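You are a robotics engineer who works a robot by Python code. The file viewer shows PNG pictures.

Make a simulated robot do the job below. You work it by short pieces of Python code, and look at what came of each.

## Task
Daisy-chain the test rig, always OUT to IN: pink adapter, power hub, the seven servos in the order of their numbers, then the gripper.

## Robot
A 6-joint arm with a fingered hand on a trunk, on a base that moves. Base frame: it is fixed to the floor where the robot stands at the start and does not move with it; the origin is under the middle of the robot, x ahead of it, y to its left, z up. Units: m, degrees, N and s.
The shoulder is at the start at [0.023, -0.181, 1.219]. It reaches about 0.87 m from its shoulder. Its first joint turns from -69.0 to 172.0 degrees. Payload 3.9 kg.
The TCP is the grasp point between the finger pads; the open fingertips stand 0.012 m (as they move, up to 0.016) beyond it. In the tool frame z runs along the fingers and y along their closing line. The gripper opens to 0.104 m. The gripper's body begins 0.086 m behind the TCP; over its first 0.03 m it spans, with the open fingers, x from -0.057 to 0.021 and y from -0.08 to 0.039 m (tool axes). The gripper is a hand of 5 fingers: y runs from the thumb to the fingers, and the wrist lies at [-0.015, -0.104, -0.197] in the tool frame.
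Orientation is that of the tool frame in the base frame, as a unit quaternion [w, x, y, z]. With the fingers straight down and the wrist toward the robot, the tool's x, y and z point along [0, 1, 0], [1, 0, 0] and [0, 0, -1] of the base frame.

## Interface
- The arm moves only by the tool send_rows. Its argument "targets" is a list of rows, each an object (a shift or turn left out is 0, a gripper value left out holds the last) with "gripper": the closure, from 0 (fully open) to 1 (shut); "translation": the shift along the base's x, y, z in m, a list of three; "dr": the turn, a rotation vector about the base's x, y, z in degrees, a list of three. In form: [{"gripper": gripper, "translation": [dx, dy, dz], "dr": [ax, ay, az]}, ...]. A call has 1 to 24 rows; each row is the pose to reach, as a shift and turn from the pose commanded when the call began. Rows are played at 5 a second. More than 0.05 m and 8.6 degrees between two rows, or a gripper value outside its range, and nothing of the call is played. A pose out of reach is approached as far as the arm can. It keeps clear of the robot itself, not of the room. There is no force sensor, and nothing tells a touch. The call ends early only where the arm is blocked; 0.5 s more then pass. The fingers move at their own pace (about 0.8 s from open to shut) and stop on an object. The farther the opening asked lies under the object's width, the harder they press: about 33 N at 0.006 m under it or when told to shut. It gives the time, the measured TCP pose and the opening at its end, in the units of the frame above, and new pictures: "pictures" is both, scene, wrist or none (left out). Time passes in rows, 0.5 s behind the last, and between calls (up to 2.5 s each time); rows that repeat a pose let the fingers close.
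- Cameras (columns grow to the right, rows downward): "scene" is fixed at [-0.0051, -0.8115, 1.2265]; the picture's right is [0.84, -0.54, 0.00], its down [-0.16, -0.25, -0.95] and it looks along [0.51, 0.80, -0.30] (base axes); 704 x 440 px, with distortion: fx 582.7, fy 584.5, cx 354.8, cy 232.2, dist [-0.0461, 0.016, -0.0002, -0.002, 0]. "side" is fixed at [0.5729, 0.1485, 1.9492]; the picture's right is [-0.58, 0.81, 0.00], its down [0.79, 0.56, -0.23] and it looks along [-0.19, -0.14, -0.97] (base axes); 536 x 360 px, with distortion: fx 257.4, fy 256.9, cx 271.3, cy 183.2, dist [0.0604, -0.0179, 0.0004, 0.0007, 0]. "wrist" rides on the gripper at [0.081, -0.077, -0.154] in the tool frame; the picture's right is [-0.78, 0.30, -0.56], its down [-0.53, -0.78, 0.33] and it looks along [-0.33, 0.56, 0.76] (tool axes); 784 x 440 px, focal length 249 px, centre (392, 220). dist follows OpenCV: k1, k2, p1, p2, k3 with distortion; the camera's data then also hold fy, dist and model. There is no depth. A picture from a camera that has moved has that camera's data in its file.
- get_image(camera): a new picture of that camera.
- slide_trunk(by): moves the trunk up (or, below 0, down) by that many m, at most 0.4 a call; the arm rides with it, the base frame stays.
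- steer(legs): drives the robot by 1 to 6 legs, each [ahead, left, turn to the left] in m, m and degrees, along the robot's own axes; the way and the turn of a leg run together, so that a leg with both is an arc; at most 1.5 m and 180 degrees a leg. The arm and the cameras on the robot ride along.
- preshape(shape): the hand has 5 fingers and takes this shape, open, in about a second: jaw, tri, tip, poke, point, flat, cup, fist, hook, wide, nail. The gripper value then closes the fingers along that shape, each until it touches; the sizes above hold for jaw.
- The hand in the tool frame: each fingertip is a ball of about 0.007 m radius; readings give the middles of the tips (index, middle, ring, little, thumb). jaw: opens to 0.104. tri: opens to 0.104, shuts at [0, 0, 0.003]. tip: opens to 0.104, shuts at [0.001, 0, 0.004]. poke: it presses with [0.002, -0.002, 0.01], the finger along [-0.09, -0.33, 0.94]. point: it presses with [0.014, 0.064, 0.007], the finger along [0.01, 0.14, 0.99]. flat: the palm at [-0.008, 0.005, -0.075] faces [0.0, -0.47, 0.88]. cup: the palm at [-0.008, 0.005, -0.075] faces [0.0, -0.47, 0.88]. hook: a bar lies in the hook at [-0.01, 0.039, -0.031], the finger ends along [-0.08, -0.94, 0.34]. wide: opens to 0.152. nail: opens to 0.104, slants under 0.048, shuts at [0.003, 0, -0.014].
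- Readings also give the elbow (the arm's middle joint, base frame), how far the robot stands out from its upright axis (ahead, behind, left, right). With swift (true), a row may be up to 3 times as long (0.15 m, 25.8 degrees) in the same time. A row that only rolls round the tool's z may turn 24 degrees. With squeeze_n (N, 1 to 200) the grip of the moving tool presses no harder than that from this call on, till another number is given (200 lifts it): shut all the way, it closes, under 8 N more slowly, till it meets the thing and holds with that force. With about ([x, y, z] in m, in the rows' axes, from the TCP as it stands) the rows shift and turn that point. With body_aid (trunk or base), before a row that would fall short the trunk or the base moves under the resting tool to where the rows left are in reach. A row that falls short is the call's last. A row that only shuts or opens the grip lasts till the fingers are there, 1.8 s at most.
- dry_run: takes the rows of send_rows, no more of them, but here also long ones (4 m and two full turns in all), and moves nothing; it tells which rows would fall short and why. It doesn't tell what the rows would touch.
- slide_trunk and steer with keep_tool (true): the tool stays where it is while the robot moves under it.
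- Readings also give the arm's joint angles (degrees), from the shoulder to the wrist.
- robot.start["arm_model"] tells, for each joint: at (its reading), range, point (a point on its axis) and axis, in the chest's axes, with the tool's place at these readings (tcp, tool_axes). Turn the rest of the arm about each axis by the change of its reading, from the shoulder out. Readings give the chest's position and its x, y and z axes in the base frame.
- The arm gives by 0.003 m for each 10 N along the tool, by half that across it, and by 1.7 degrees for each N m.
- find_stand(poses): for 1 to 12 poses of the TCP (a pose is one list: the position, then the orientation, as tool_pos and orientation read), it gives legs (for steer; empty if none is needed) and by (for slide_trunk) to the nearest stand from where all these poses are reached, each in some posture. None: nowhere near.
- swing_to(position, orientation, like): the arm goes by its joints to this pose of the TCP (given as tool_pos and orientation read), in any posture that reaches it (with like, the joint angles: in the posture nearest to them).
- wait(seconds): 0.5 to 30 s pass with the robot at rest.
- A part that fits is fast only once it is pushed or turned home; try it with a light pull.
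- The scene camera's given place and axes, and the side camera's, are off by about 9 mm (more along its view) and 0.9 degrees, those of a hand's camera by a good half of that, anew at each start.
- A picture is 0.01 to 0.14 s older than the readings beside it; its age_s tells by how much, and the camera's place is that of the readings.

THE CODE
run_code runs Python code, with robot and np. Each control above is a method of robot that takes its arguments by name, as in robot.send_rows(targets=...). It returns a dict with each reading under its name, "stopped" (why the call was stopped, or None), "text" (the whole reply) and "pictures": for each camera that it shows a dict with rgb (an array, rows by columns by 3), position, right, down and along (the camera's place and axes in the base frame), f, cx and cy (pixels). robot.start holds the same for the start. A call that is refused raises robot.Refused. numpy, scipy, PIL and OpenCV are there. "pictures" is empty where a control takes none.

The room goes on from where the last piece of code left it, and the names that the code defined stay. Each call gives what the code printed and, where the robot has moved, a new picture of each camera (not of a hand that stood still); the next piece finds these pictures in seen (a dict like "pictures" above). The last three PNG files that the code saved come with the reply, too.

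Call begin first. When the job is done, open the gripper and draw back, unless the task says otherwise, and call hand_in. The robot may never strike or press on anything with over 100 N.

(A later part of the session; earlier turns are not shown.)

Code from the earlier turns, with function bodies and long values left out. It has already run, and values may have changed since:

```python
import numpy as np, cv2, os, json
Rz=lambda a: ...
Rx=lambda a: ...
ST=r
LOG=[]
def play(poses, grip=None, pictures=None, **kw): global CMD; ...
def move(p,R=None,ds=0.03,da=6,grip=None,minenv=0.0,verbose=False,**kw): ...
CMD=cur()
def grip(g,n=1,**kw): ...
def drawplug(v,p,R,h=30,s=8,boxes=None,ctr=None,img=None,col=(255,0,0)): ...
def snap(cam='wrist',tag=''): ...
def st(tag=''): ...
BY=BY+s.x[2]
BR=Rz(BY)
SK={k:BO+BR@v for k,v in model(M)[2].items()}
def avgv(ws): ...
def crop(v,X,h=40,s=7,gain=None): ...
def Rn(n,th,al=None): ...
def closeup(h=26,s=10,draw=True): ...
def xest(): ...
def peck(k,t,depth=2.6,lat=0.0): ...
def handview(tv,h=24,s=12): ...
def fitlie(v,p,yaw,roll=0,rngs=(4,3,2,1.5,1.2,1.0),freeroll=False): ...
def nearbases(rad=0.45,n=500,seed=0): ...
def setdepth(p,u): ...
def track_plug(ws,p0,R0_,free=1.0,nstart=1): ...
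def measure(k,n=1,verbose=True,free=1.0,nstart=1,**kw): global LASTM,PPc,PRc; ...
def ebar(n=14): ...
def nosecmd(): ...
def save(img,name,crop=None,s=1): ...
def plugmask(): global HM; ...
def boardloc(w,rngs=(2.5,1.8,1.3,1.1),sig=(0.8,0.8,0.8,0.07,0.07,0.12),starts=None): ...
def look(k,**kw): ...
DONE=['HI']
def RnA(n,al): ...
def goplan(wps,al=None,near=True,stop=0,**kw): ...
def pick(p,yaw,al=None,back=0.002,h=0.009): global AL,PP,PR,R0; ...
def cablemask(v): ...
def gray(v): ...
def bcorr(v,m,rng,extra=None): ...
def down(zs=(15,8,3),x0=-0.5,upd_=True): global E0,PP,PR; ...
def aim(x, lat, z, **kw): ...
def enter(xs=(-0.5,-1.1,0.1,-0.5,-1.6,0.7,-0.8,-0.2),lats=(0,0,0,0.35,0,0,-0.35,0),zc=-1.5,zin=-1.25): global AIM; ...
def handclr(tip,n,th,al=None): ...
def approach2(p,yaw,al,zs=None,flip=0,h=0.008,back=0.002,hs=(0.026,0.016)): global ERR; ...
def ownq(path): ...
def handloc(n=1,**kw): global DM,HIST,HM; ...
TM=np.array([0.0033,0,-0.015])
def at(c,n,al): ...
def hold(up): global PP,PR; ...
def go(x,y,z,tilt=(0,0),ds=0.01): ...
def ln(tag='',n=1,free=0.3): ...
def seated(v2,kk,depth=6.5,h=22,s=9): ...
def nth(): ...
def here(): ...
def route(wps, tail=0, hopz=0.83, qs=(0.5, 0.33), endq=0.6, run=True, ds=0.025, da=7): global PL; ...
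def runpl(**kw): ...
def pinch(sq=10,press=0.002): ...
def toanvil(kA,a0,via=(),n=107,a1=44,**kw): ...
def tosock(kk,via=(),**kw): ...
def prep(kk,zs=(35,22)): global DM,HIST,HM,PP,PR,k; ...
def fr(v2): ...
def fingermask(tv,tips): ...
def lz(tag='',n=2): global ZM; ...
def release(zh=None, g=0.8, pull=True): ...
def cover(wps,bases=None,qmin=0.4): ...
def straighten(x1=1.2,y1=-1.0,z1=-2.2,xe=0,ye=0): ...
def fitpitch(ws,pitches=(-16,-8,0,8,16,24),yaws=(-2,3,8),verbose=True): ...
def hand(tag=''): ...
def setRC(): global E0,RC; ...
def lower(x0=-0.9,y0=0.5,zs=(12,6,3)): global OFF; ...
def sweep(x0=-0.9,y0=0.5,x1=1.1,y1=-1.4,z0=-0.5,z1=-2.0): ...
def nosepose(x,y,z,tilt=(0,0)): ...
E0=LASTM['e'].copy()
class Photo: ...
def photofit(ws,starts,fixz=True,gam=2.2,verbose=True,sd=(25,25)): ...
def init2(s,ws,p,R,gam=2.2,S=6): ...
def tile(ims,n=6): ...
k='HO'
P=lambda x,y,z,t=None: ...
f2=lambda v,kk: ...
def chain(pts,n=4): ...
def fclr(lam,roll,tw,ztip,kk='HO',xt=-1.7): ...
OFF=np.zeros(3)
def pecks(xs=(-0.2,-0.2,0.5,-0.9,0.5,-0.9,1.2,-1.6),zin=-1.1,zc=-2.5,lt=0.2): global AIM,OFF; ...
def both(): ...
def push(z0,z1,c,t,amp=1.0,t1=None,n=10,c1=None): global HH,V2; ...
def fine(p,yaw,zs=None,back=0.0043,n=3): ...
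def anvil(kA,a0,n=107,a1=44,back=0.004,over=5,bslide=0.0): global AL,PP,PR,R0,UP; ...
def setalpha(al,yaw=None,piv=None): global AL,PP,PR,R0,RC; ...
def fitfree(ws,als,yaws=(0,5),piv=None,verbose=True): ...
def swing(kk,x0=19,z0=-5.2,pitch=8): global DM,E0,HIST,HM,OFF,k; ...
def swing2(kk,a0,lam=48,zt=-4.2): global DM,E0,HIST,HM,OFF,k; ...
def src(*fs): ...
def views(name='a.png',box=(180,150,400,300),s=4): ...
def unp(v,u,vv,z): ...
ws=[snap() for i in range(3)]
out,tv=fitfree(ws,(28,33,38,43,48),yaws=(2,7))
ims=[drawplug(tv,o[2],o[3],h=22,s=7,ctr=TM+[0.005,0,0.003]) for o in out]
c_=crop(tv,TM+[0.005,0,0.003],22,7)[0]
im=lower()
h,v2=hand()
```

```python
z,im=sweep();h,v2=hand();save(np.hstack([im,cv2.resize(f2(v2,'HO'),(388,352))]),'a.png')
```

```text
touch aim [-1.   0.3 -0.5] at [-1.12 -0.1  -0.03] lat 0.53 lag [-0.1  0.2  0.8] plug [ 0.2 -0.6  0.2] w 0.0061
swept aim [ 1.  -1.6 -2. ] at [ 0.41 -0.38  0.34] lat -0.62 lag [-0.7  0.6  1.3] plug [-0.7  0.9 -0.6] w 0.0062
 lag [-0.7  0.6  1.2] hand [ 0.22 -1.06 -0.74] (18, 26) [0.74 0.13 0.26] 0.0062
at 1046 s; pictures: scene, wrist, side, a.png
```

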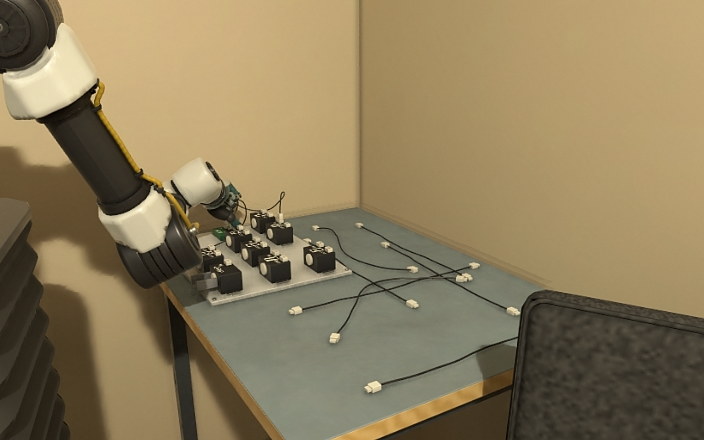

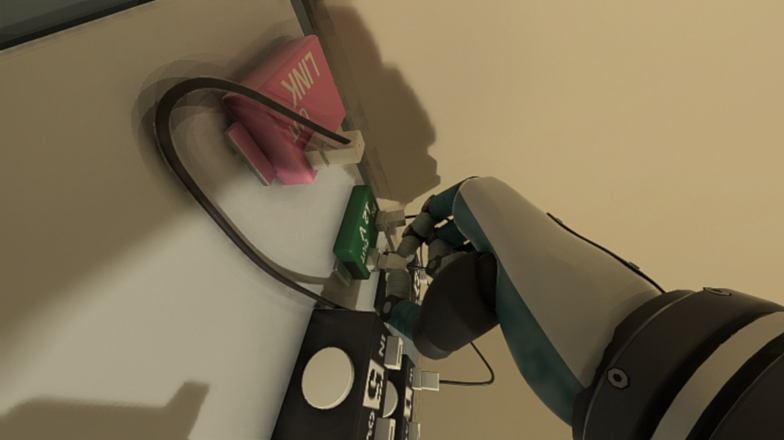

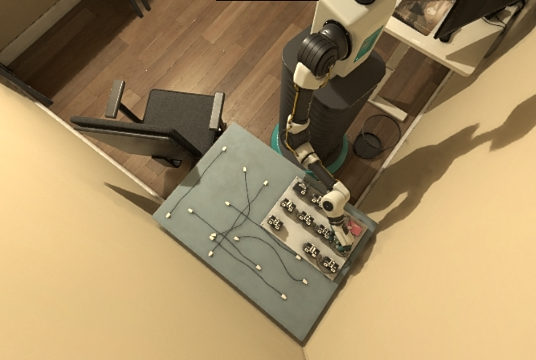

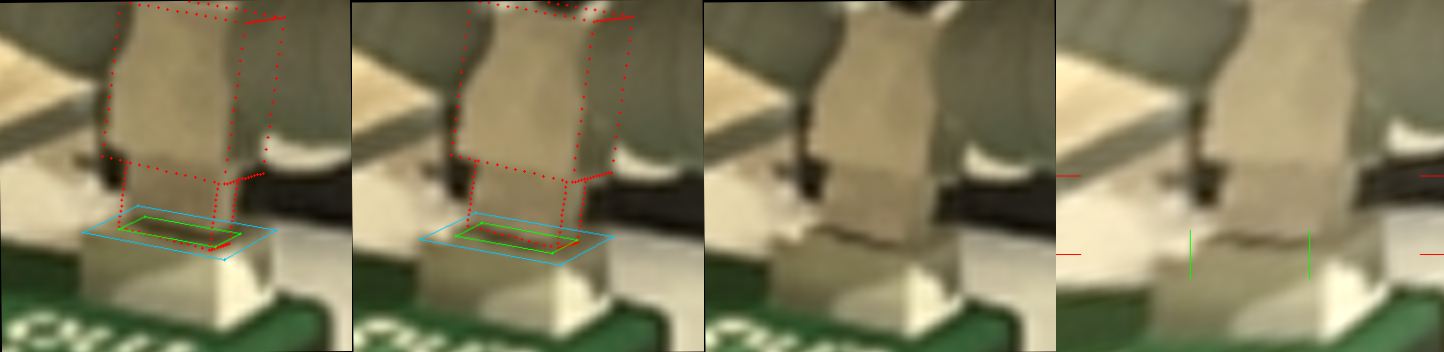

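```python
def enter(x0=-1.2,y0=0.9,x1=1.3,y1=-1.5,z0=-0.6,z1=-2.0,lift=None):
    global OFF
    if lift is not None: play([P(*lift,z) for z in (0.5,2.2)])
    for i in range(4):
        play([P(x0,y0,2.0)]);ln('air',2,free=0.6);m=LASTM;r=m['r'];tn=m['tn'];ex=np.clip(x0-r[0],-1.5,1.5);el=(y0-x0*tn)-m['lat'];ez=2.0-r[2]
        ok=abs(ex)<0.6 and abs(el)<0.35 and abs(ez)<0.6
        OFF=OFF+(0.4 if ok else 0.7)*np.array([ex,el+ex*tn,ez])
        if ok: break
    play([P(x0,y0,z) for z in (0.9,z0)]);lz('touch',2);a2=closeup(20,8,False)
    play([P(x0+(x1-x0)*s,y0+(y1-y0)*s,z0+(z1-z0)*s) for s in np.linspace(0,1,9)[1:]]);z,lag=lz('swept',2)
    return z,np.hstack([a2,closeup(20,8),closeup(20,8,False),cv2.resize(f2(LASTM['v'],k),(353,320))])
play([P(1.1,-1.4,z) for z in (0,2.5)]);TI=(5,10,1)
z,im=enter();save(im,'a.png')
```

```text
air aim [-1.3  0.7  2. ] at [-0.92  0.7   2.36] lat 1.23 lag [ 0.4 -0.4  0.4] plug [0.1 0.3 0.1] w 0.0061
air aim [-1.5  0.9  1.7] at [-1.45  1.72  2.53] lat 2.56 lag [0.  0.4 0.1] plug [-0.4  0.5 -0.4] w 0.0061
air aim [-1.3  0.3  1.3] at [-1.49  1.88  2.55] lat 2.74 lag [-0.2  1.1  0.5] plug [-0.4  0.5 -0.4] w 0.0061
air aim [-1.1 -0.4  1. ] at [-0.46  0.38  1.78] lat 0.65 lag [ 0.6  0.4 -0.1] plug [-0.6  0.6 -0.5] w 0.0061
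touch aim [-1.6 -0.  -1.5] at [-0.46 -0.17  0.67] lat 0.10 lag [1.1 0.1 1.3] plug [-0.6  0.2 -0.6] w 0.0061
swept aim [ 0.9 -2.4 -2.9] at [ 0.61  0.2  -2.57] lat -0.17 lag [0.  1.5 1.2] plug [0.9 0.9 0.8] w 0.0062
at 1051 s; pictures: scene, wrist, side, a.png
```

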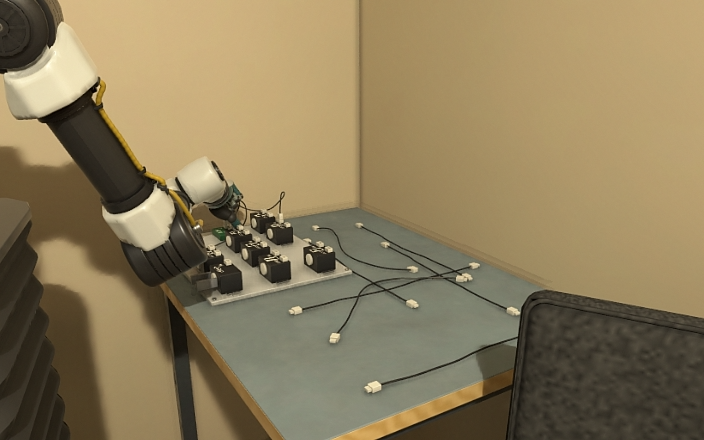

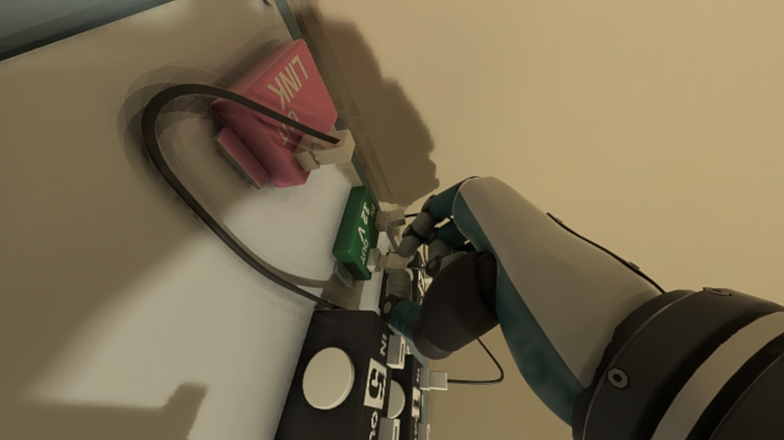

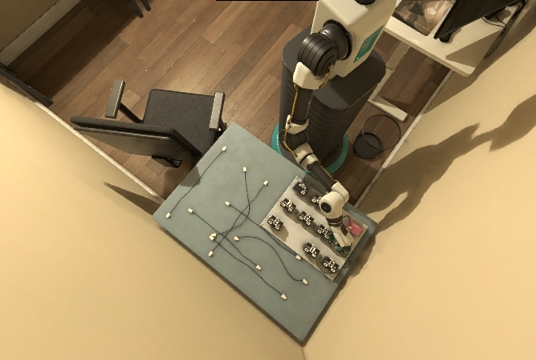

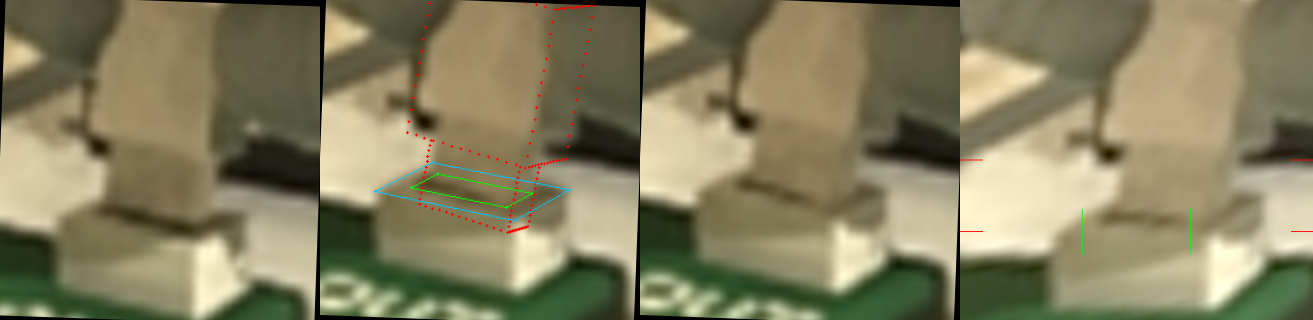

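```python
play([P(1.3,-1.5,z) for z in (0,3,5)]);TI=(6,20,0);OFF=np.zeros(3)
go(-1.6,1.3,4,TI);ln('a',2,free=0.6);go(-1.6,1.3,3,TI);ln('b',2,free=0.6);h,v2=hand()
save(np.hstack([closeup(20,8),closeup(20,8,False),cv2.resize(f2(v2,'HO'),(353,320)),cv2.resize(f2(v2,'HI'),(353,320))]),'a.png')
```

```text
a aim [-1.6  1.3  4. ] at [-0.32  2.04  4.84] lat 2.25 lag [ 1. -0. -0.] plug [-0.5  0.7 -0.5] w 0.0061
b aim [-1.6  1.3  3. ] at [-0.89  2.27  4.02] lat 2.82 lag [0.5 0.2 0.2] plug [-0.5  0.7 -0.4] w 0.0061
 lag [0.5 0.2 0.2] hand [-1.12  1.46  3.24] (31, 44) [0.48 0.11 0.28] 0.0061
at 1054 s; pictures: scene, wrist, side, a.png
```

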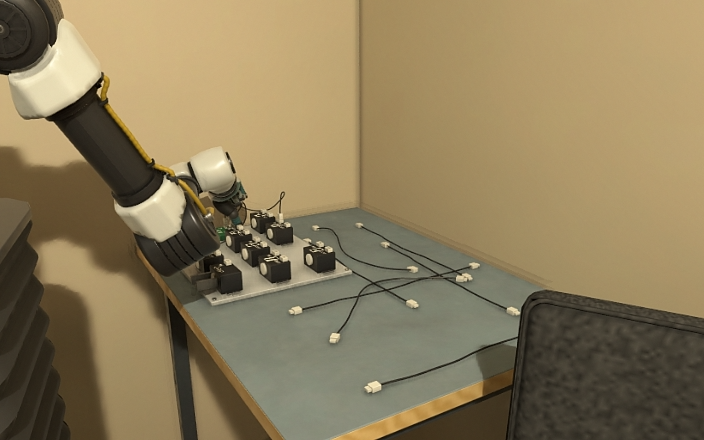

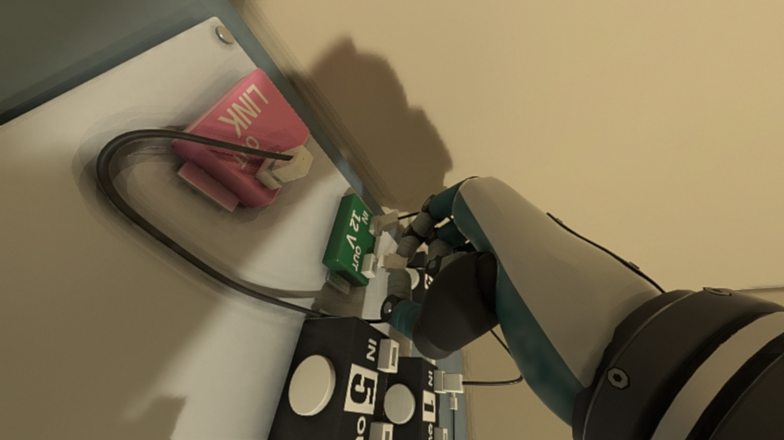

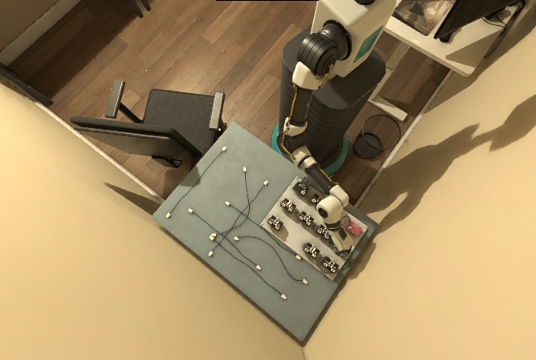

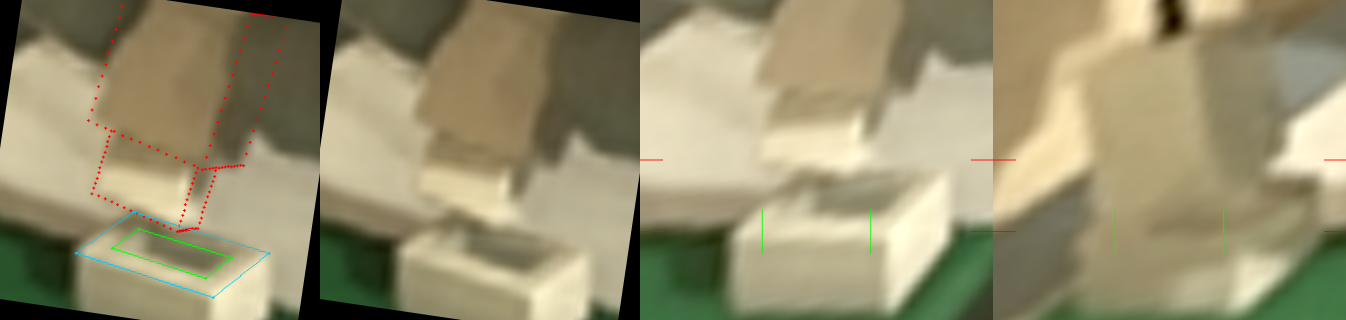

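```python
OFF=np.array([-0.5,-0.9,-0.8])
def shot(d=False): return np.hstack(([closeup(20,8)] if d else [])+[closeup(20,8,False),cv2.resize(f2(LASTM['v'],k),(353,320))])
play([P(-1.6,1.3,z) for z in (2.5,1.2,-0.4)]);lz('touch',2);a=shot(True)
x0,y0,z0,x1,y1,z1=-1.6,1.3,-0.4,1.5,-1.4,-3.0
play([P(x0+(x1-x0)*s,y0+(y1-y0)*s,z0+(z1-z0)*s**1.5) for s in np.linspace(0,1,10)[1:]]);lz('swept',2);hand()
save(np.vstack([a,shot(True)]),'a.png')
```

```text
touch aim [-2.1  0.4 -1.2] at [0.48 0.09 0.12] lat -0.22 lag [ 2.3 -0.3  0.5] plug [-0.6  0.4 -0.5] w 0.0066
swept aim [ 1.  -2.3 -3.8] at [ 1.76  0.53 -1.23] lat -0.62 lag [0.5 1.7 1.7] plug [-0.5  0.9 -0.4] w 0.0067
 lag [0.6 1.7 1.6] hand [ 1.54 -0.69 -2.09] (27, 39) [0.48 0.12 0.28] 0.0067
at 1057 s; pictures: scene, wrist, side, a.png
```

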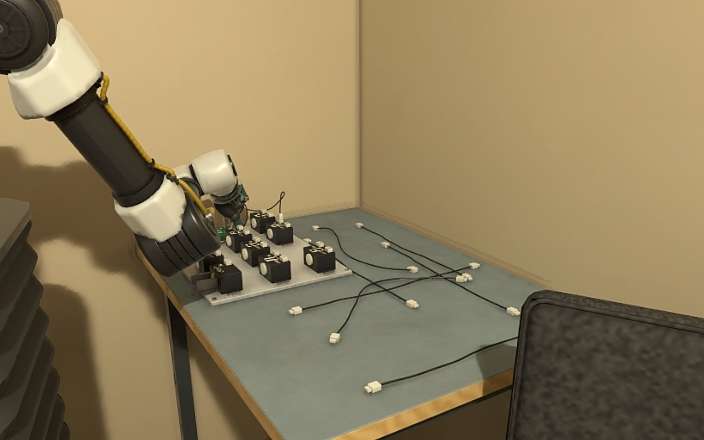

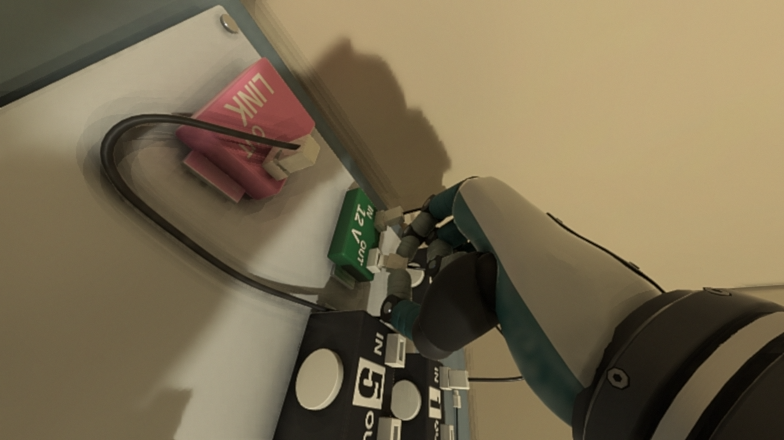

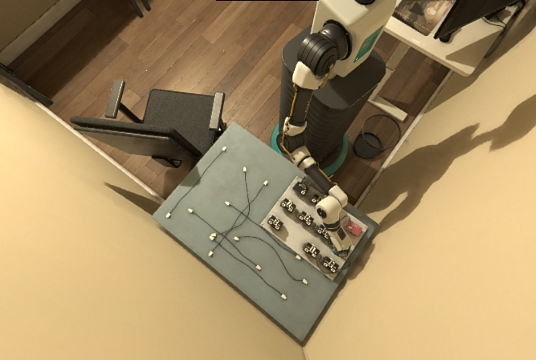

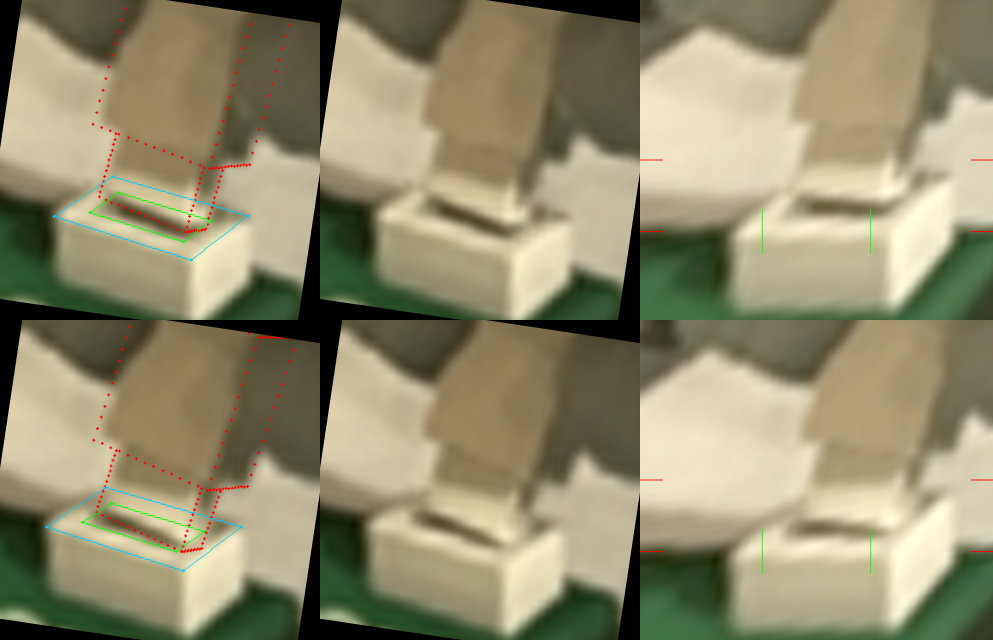

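```python
XY=(1.5,-1.4)
def touch(x0=-1.6,y0=1.2,zt=0.2,n=4,zs=(4.5,3,1.8,0.9)):
    global OFF,XY
    for i in range(n):
        play([P(*XY,2.0),P(*XY,4.5),P(x0,y0,5.5)]+[P(x0,y0,z) for z in zs+(zt,)]);XY=(x0,y0);lz('touch',2);m=LASTM;r=m['r'];tn=m['tn']
        ex=np.clip(x0-r[0],-2,2);el=np.clip((y0-x0*tn)+0.3-m['lat'],-2.5,2.5)
        if abs(ex)<0.9 and abs(el)<0.6: return True
        OFF=OFF+0.8*np.array([ex,el+ex*tn,0]);XY=(x0-0.8*ex,y0-0.8*(el+ex*tn))
    return False
ok=touch();h,v2=hand();print(ok,OFF);save(np.hstack([shot(True),cv2.resize(f2(v2,'HI'),(353,320))]),'a.png')
```

```text
touch aim [-2.1  0.3 -0.6] at [-1.16  1.43 -0.48] lat 2.16 lag [1.1 0.4 0.4] plug [0.4 1.  0.4] w 0.0066
 lag [1.  0.2 0.4] hand [-1.08  0.49 -0.13] (29, 42) [0.46 0.1  0.26] 0.0066
True [-0.5 -0.9 -0.8]
at 1059 s; pictures: scene, wrist, side, a.png
```

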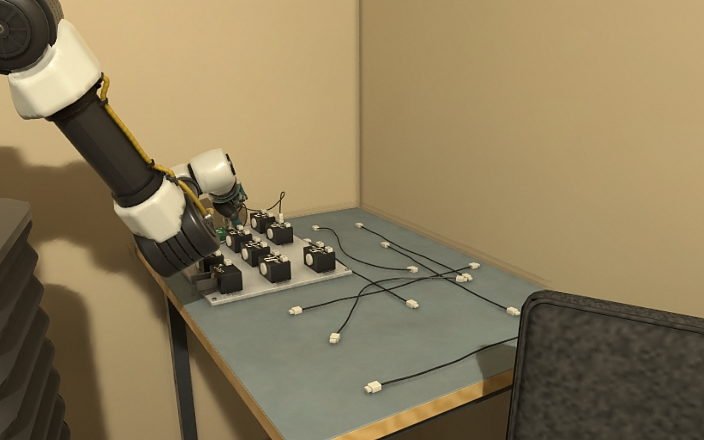

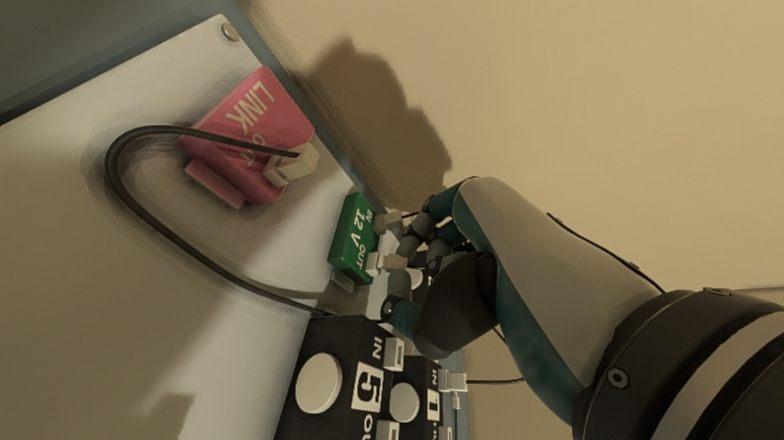

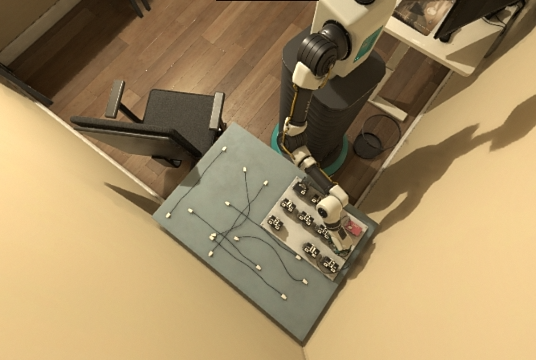

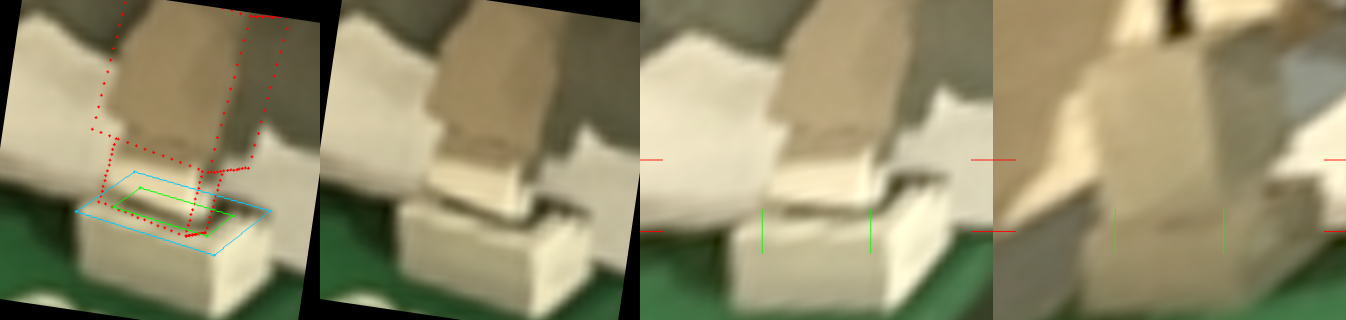

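```python
ims=[]
for (x,y,z) in [(-1.6,1.2,-1.0),(-0.8,0.6,-1.5),(0,0,-2.0),(0.8,-0.7,-2.6)]:
    play([P(x,y,z)]);XY=(x,y);lz('s',2);ims.append(np.vstack([closeup(20,8,False),cv2.resize(f2(LASTM['v'],k),(320,290))]))
save(np.hstack(ims),'a.png')
```

```text
s aim [-2.1  0.3 -1.8] at [-1.09  1.55 -0.13] lat 2.24 lag [0.8 0.6 0.9] plug [-0.4  0.7 -0.4] w 0.0066
s aim [-1.3 -0.3 -2.3] at [-0.06  1.09 -1.11] lat 1.13 lag [1.1 0.6 0.5] plug [-0.3  0.6 -0.3] w 0.0066
s aim [-0.5 -0.9 -2.8] at [ 0.71  0.31 -0.81] lat -0.14 lag [1.  1.1 1.2] plug [-0.5  0.4 -0.4] w 0.0066
s aim [ 0.3 -1.6 -3.4] at [ 1.19  0.47 -0.83] lat -0.30 lag [0.6 1.3 1.4] plug [-0.7  0.8 -0.6] w 0.0066
at 1061 s; pictures: scene, wrist, side, a.png
```

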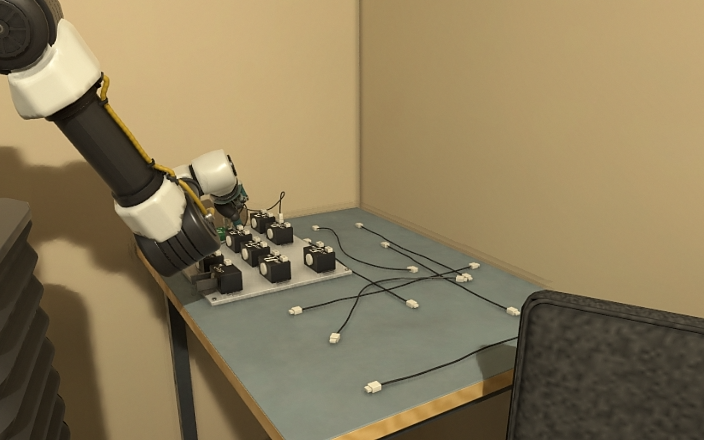

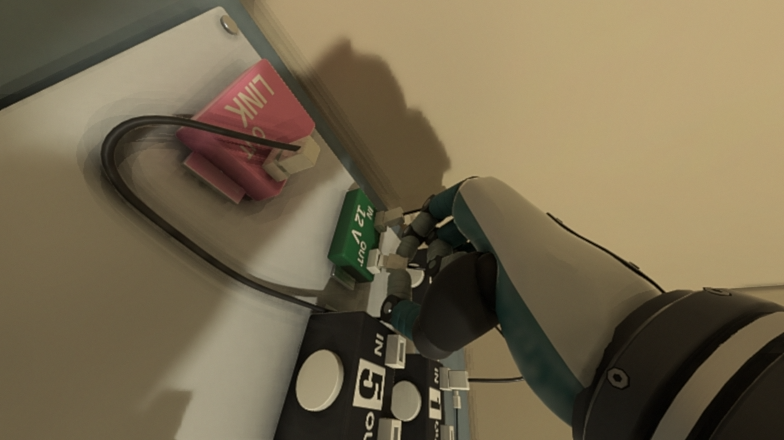

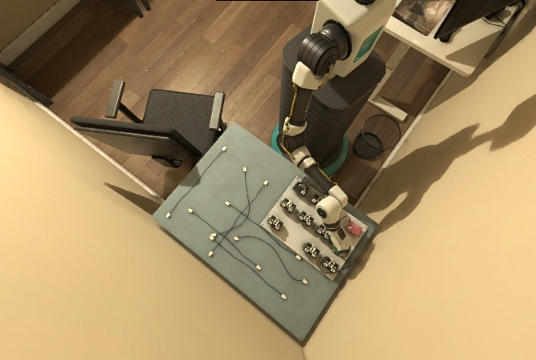

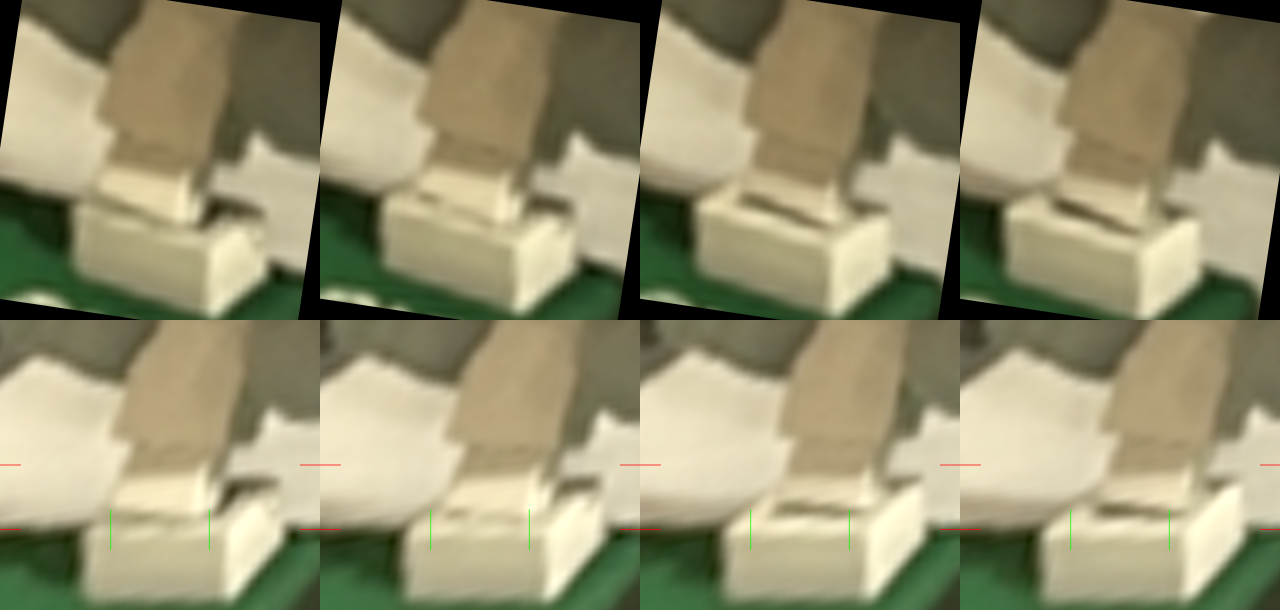

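```python
ims=[];a=np.array([0.8,-0.7,-2.6,6,20,0.])
for b in [(0.5,-0.5,-3.2,4,15,0),(0.2,-0.3,-3.8,2.5,10,0),(0,0,-4.4,1.5,5,0)]:
    b=np.array(b,float);play([P(*(a+(b-a)*s)[:3],tuple((a+(b-a)*s)[3:])) for s in (0.25,0.5,0.75,1)]);a=b;lz('s',2);ims.append(np.vstack([closeup(20,8,False),cv2.resize(f2(LASTM['v'],k),(320,290))]))
h,v2=hand();ims.append(np.vstack([closeup(20,8),cv2.resize(f2(v2,'HI'),(320,290))]))
save(np.hstack(ims),'a.png')
```

```text
s aim [-0.  -1.4 -4. ] at [ 1.98  0.34 -1.41] lat -0.84 lag [1.8 0.7 1.4] plug [-0.8  0.9 -0.7] w 0.0067
s aim [-0.3 -1.2 -4.6] at [ 1.3   0.21 -1.96] lat -0.51 lag [1.5 0.4 1.9] plug [-0.5  0.4 -0.4] w 0.0067
s aim [-0.5 -0.9 -5.2] at [ 0.81 -0.14 -1.05] lat -0.57 lag [1.2 0.4 2.3] plug [-1.3  0.6 -1.2] w 0.0066
 lag [1.2 0.5 2.1] hand [ 0.68 -0.45 -3.02] (16, 21) [0.48 0.12 0.2 ] 0.0066
at 1065 s; pictures: scene, wrist, side, a.png
```

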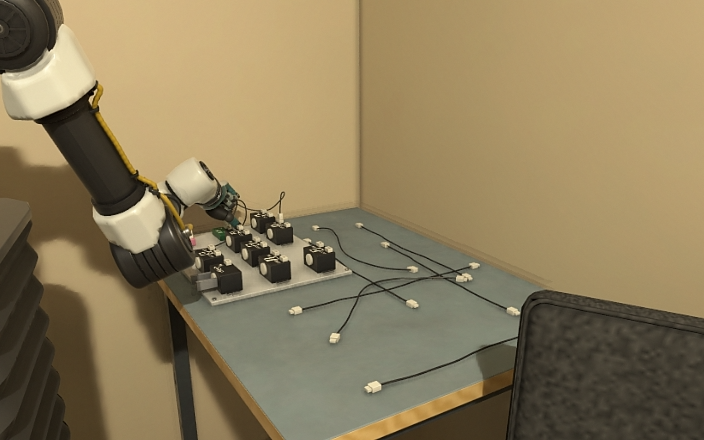

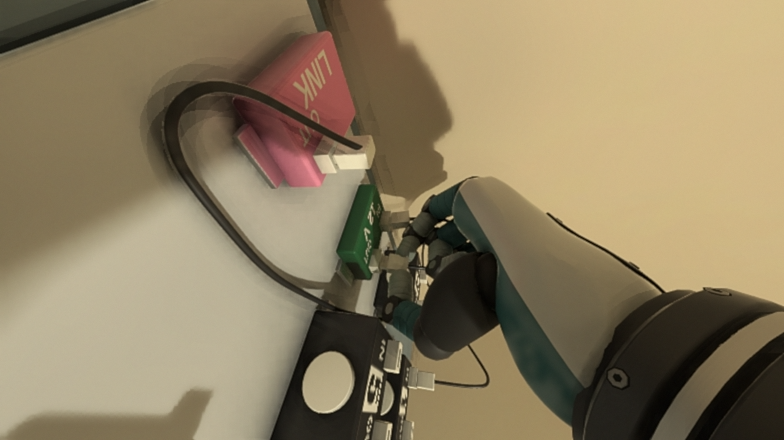

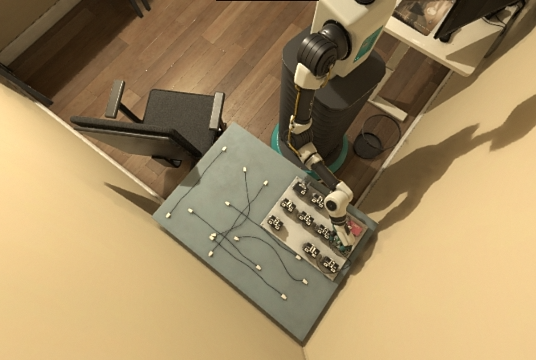

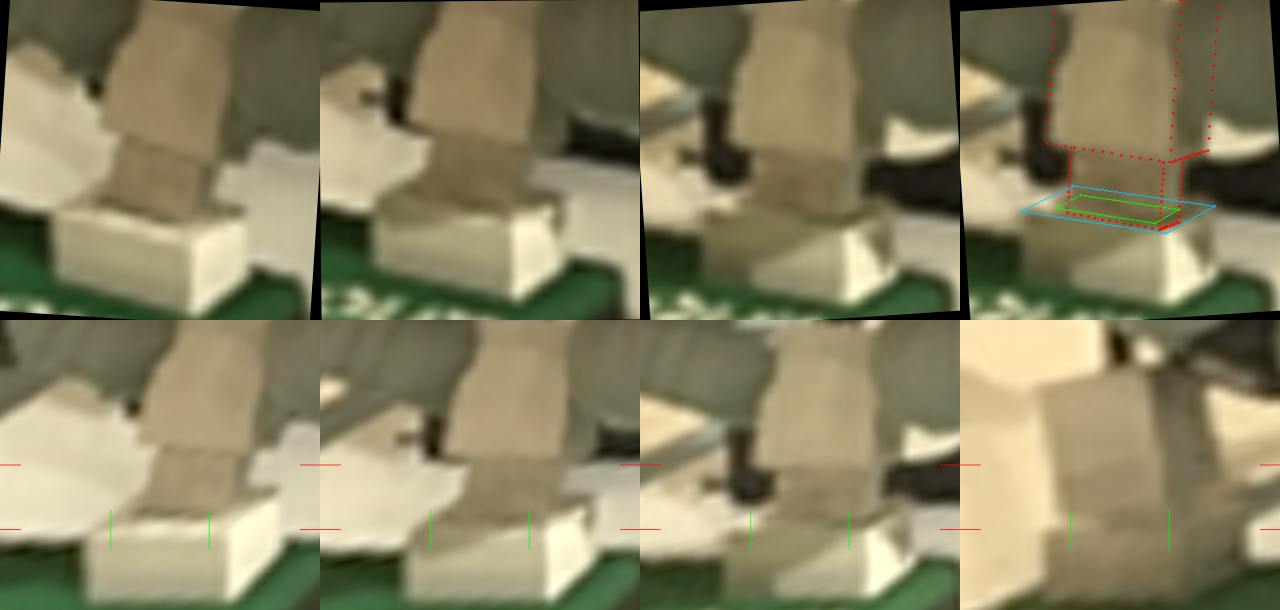

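```python
grip(1.0,2,squeeze_n=21);ims=[]
ims.append(push(-4.4,-6.5,(0,0),(1.5,5,0),amp=0.8,t1=(1.5,1,0),c1=(-0.6,0.3),n=8));ims2=[f2(V2,'HI')]
ims.append(push(-6.5,-9,(-0.6,0.3),(1.5,1,0),amp=1.0,n=10));ims2.append(f2(V2,'HI'))
save(np.vstack([np.hstack(ims),np.hstack(ims2)]),'a.png')
```

```text
push -6.5 lag [2.1 0.6 3.4] hand [ 0.94  0.03 -3.85] (16, 21) [0.46 0.11 0.21] 0.0058
push -9.0 lag [1.8 0.5 5. ] hand [ 0.72 -0.1  -4.8 ] (16, 21) [0.43 0.11 0.21] 0.0059
at 1069 s; pictures: scene, wrist, side, a.png
```

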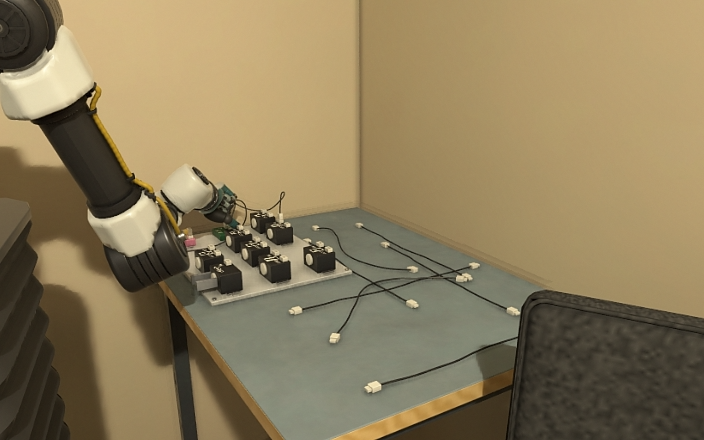

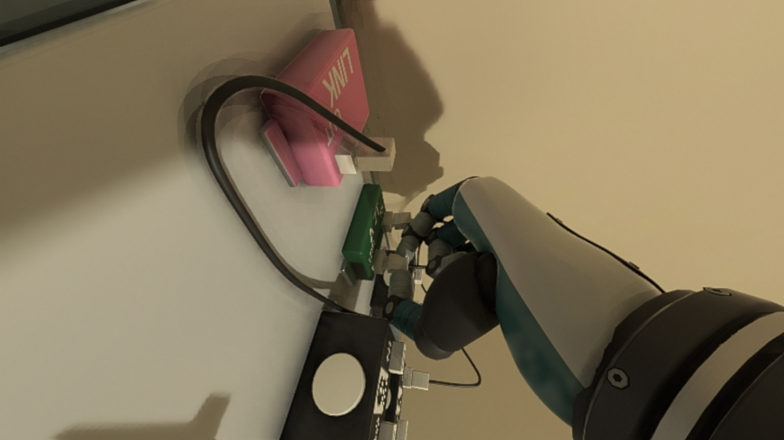

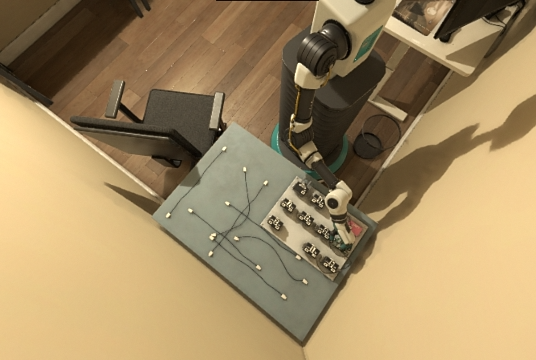

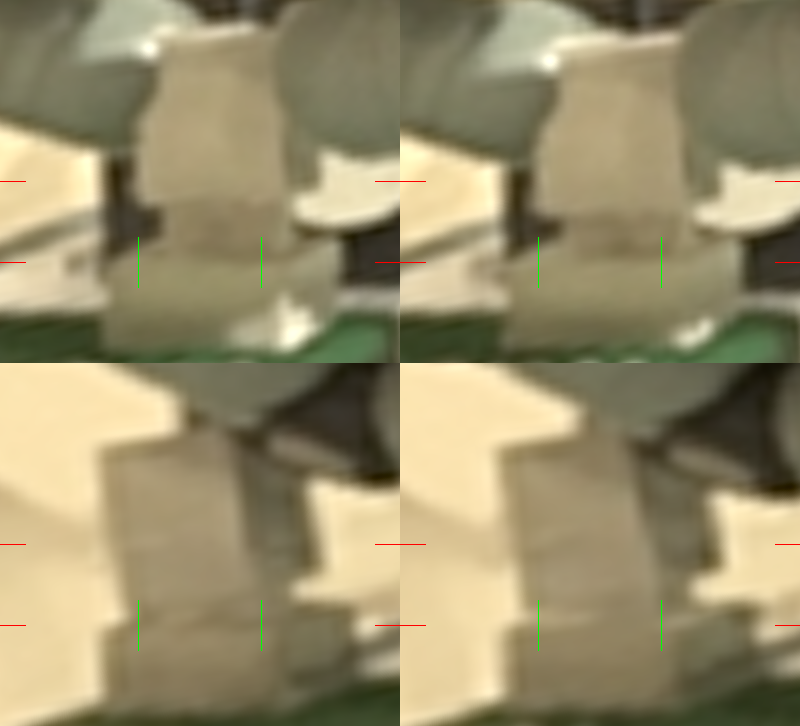

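```python
ims=[];ims2=[]
ims.append(push(-9,-11,(-0.6,0.3),(1.5,1,0),amp=1.0,t1=(3,2,1),c1=(-1.0,0.5),n=10));ims2.append(f2(V2,'HI'))
ims.append(push(-11,-13,(-1.0,0.5),(3,2,1),amp=1.0,n=10));ims2.append(f2(V2,'HI'))
save(np.vstack([np.hstack(ims),np.hstack(ims2)]),'a.png')
```

```text
push -11.0 lag [1.4 0.3 5.5] hand [-0.12 -0.06 -6.31] (13, 17) [0.55 0.11 0.24] 0.0057
push -13.0 lag [1.4 0.6 6.5] hand [-0.1   0.14 -7.33] (11, 14) [0.55 0.15 0.39] 0.0057
at 1074 s; pictures: scene, wrist, side, a.png
```

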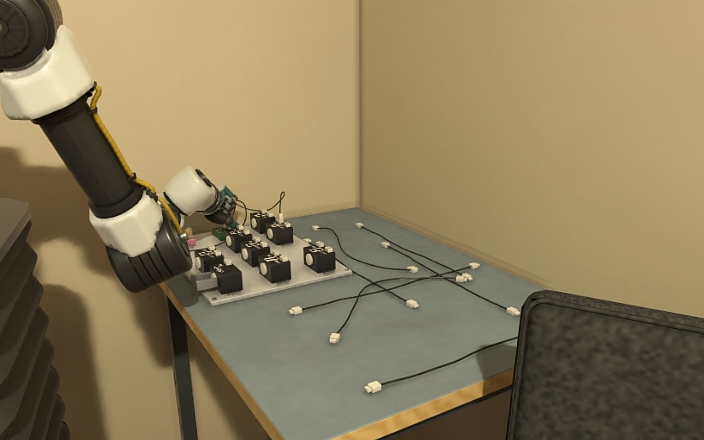

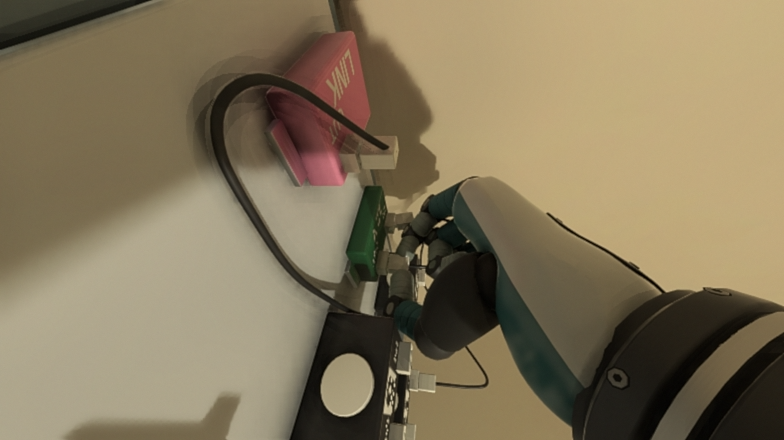

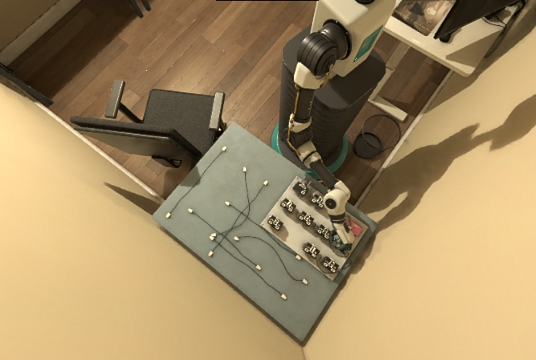

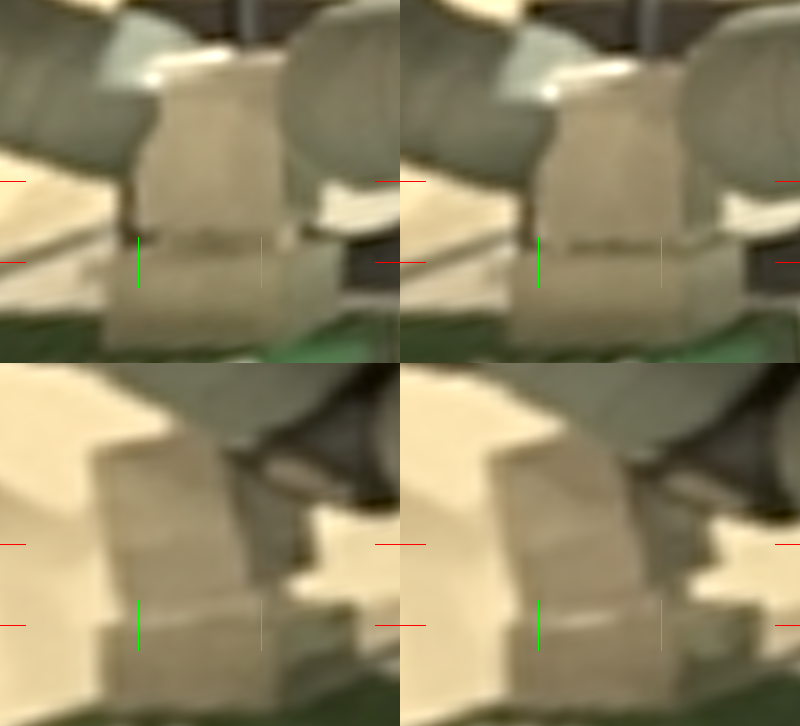

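```python
def rel2(up,g=0.875,more=0.012):
    p0,R_=CMD;play([(p0+[0,0,up*s],R_) for s in (0.5,1)]);p0=CMD[0]
    play([(p0+[0,0,0.001],R_,g)],squeeze_n=8);play([(p0+[0,0,more*s],R_) for s in (0.3,0.6,1)])
    if k not in DONE: DONE.append(k)
rel2(0.006);h,v2=hand('released');st()
save(np.hstack([f2(v2,'HO'),f2(v2,'HI')]),'a.png',s=1.3)
```

```text
released lag [0.2 0.  0.9] hand [-1.36 -0.44  5.14] (15, 22) [0.51 0.11 0.2 ] 0.0134
 dp [-1.5 -1.   1.1] w 0.0134 [0.0031, 0.0134, -0.013] [0.002, -0.0142, -0.015]
at 1076 s; pictures: scene, wrist, side, a.png
```

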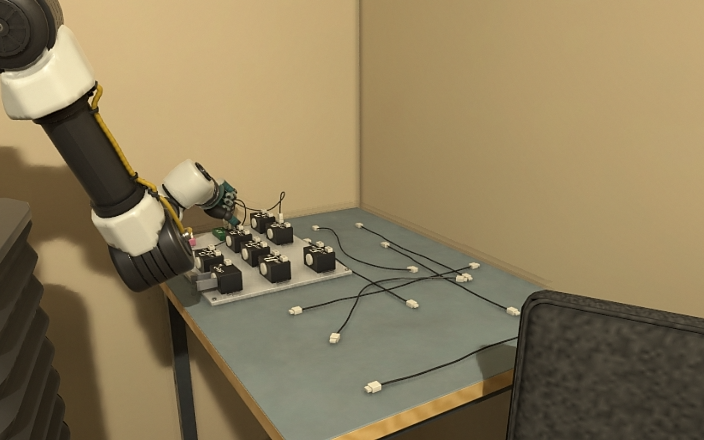

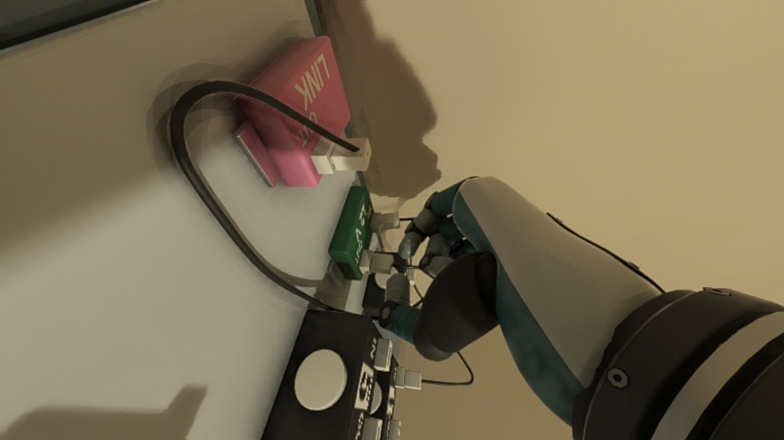

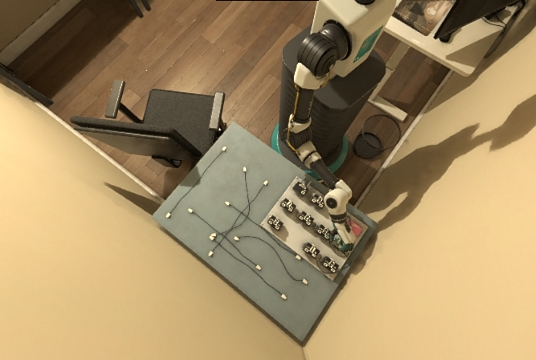

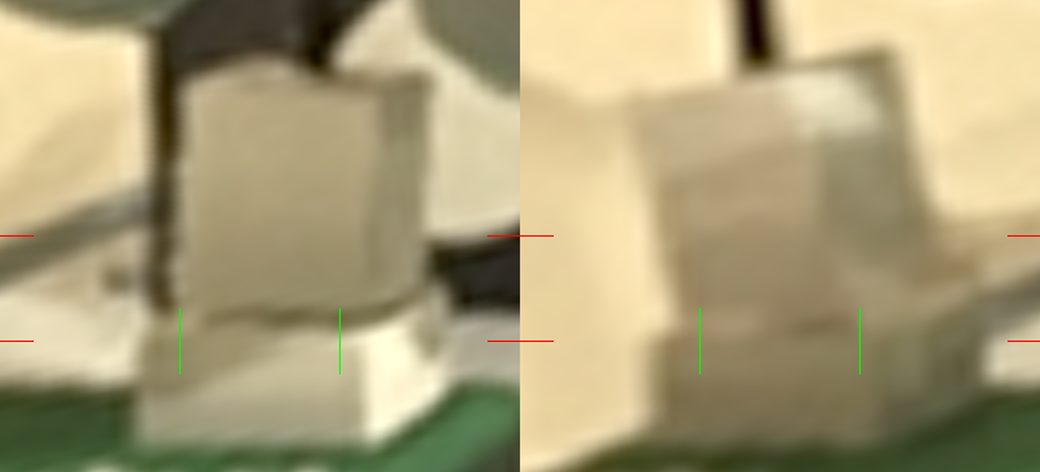

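```python
def TP(kk,x,y,z,roll,lam): 
    R=Rz(BY)@Rx(roll)@Rn(180,lam,0);return (SK[kk]+BR@(np.array([x,y,z])-E0)/1000-R@TM,R)
def tiploc(kk,tag=''):
    h,v2=hand(tag);w=avgv(LOG[-2:]);tp,tR,v2,d,info=boardloc(w,rngs=(3,2.2,1.6,1.2));T=np.array(ST['fingertips'])[[0,4]]
    r=(tp+T@tR.T-SK[kk])@BR*1000;print('  tips',np.round(r,1).tolist());return r,v2
move(*TP('HO',0,0,24,6,42),ds=0.004,minenv=-0.02);grip(0.965,3,squeeze_n=20);r,v2=tiploc('HO');ims=[f2(v2,'HO')]
play([TP('HO',0,0,z,6,42) for z in (22.5,21,19.5,18)]);r,v2=tiploc('HO');ims.append(f2(v2,'HO'))
play([TP('HO',0,0,z,6,42) for z in (17,16,15)]);r,v2=tiploc('HO');ims.append(f2(v2,'HO'))
save(np.hstack(ims),'a.png')
```

```text
lag [0.2 0.1 1.4] hand [-1.02  0.46  7.33] (25, 34) [0.41 0.09 0.21] 0.0001
  tips [[-0.5, 6.3, 25.2], [-0.1, -9.0, 24.7]]
 lag [0.6 0.5 4.4] hand [-0.58  0.86  4.28] (23, 32) [0.45 0.09 0.22] 0.001
  tips [[-0.2, 6.7, 22.2], [1.1, -7.6, 23.5]]
 lag [1.4 0.5 6.9] hand [0.23 0.86 3.82] (25, 34) [0.38 0.09 0.2 ] 0.0013
  tips [[0.6, 6.6, 21.7], [2.3, -8.8, 22.4]]
at 1081 s; pictures: scene, wrist, side, a.png
```

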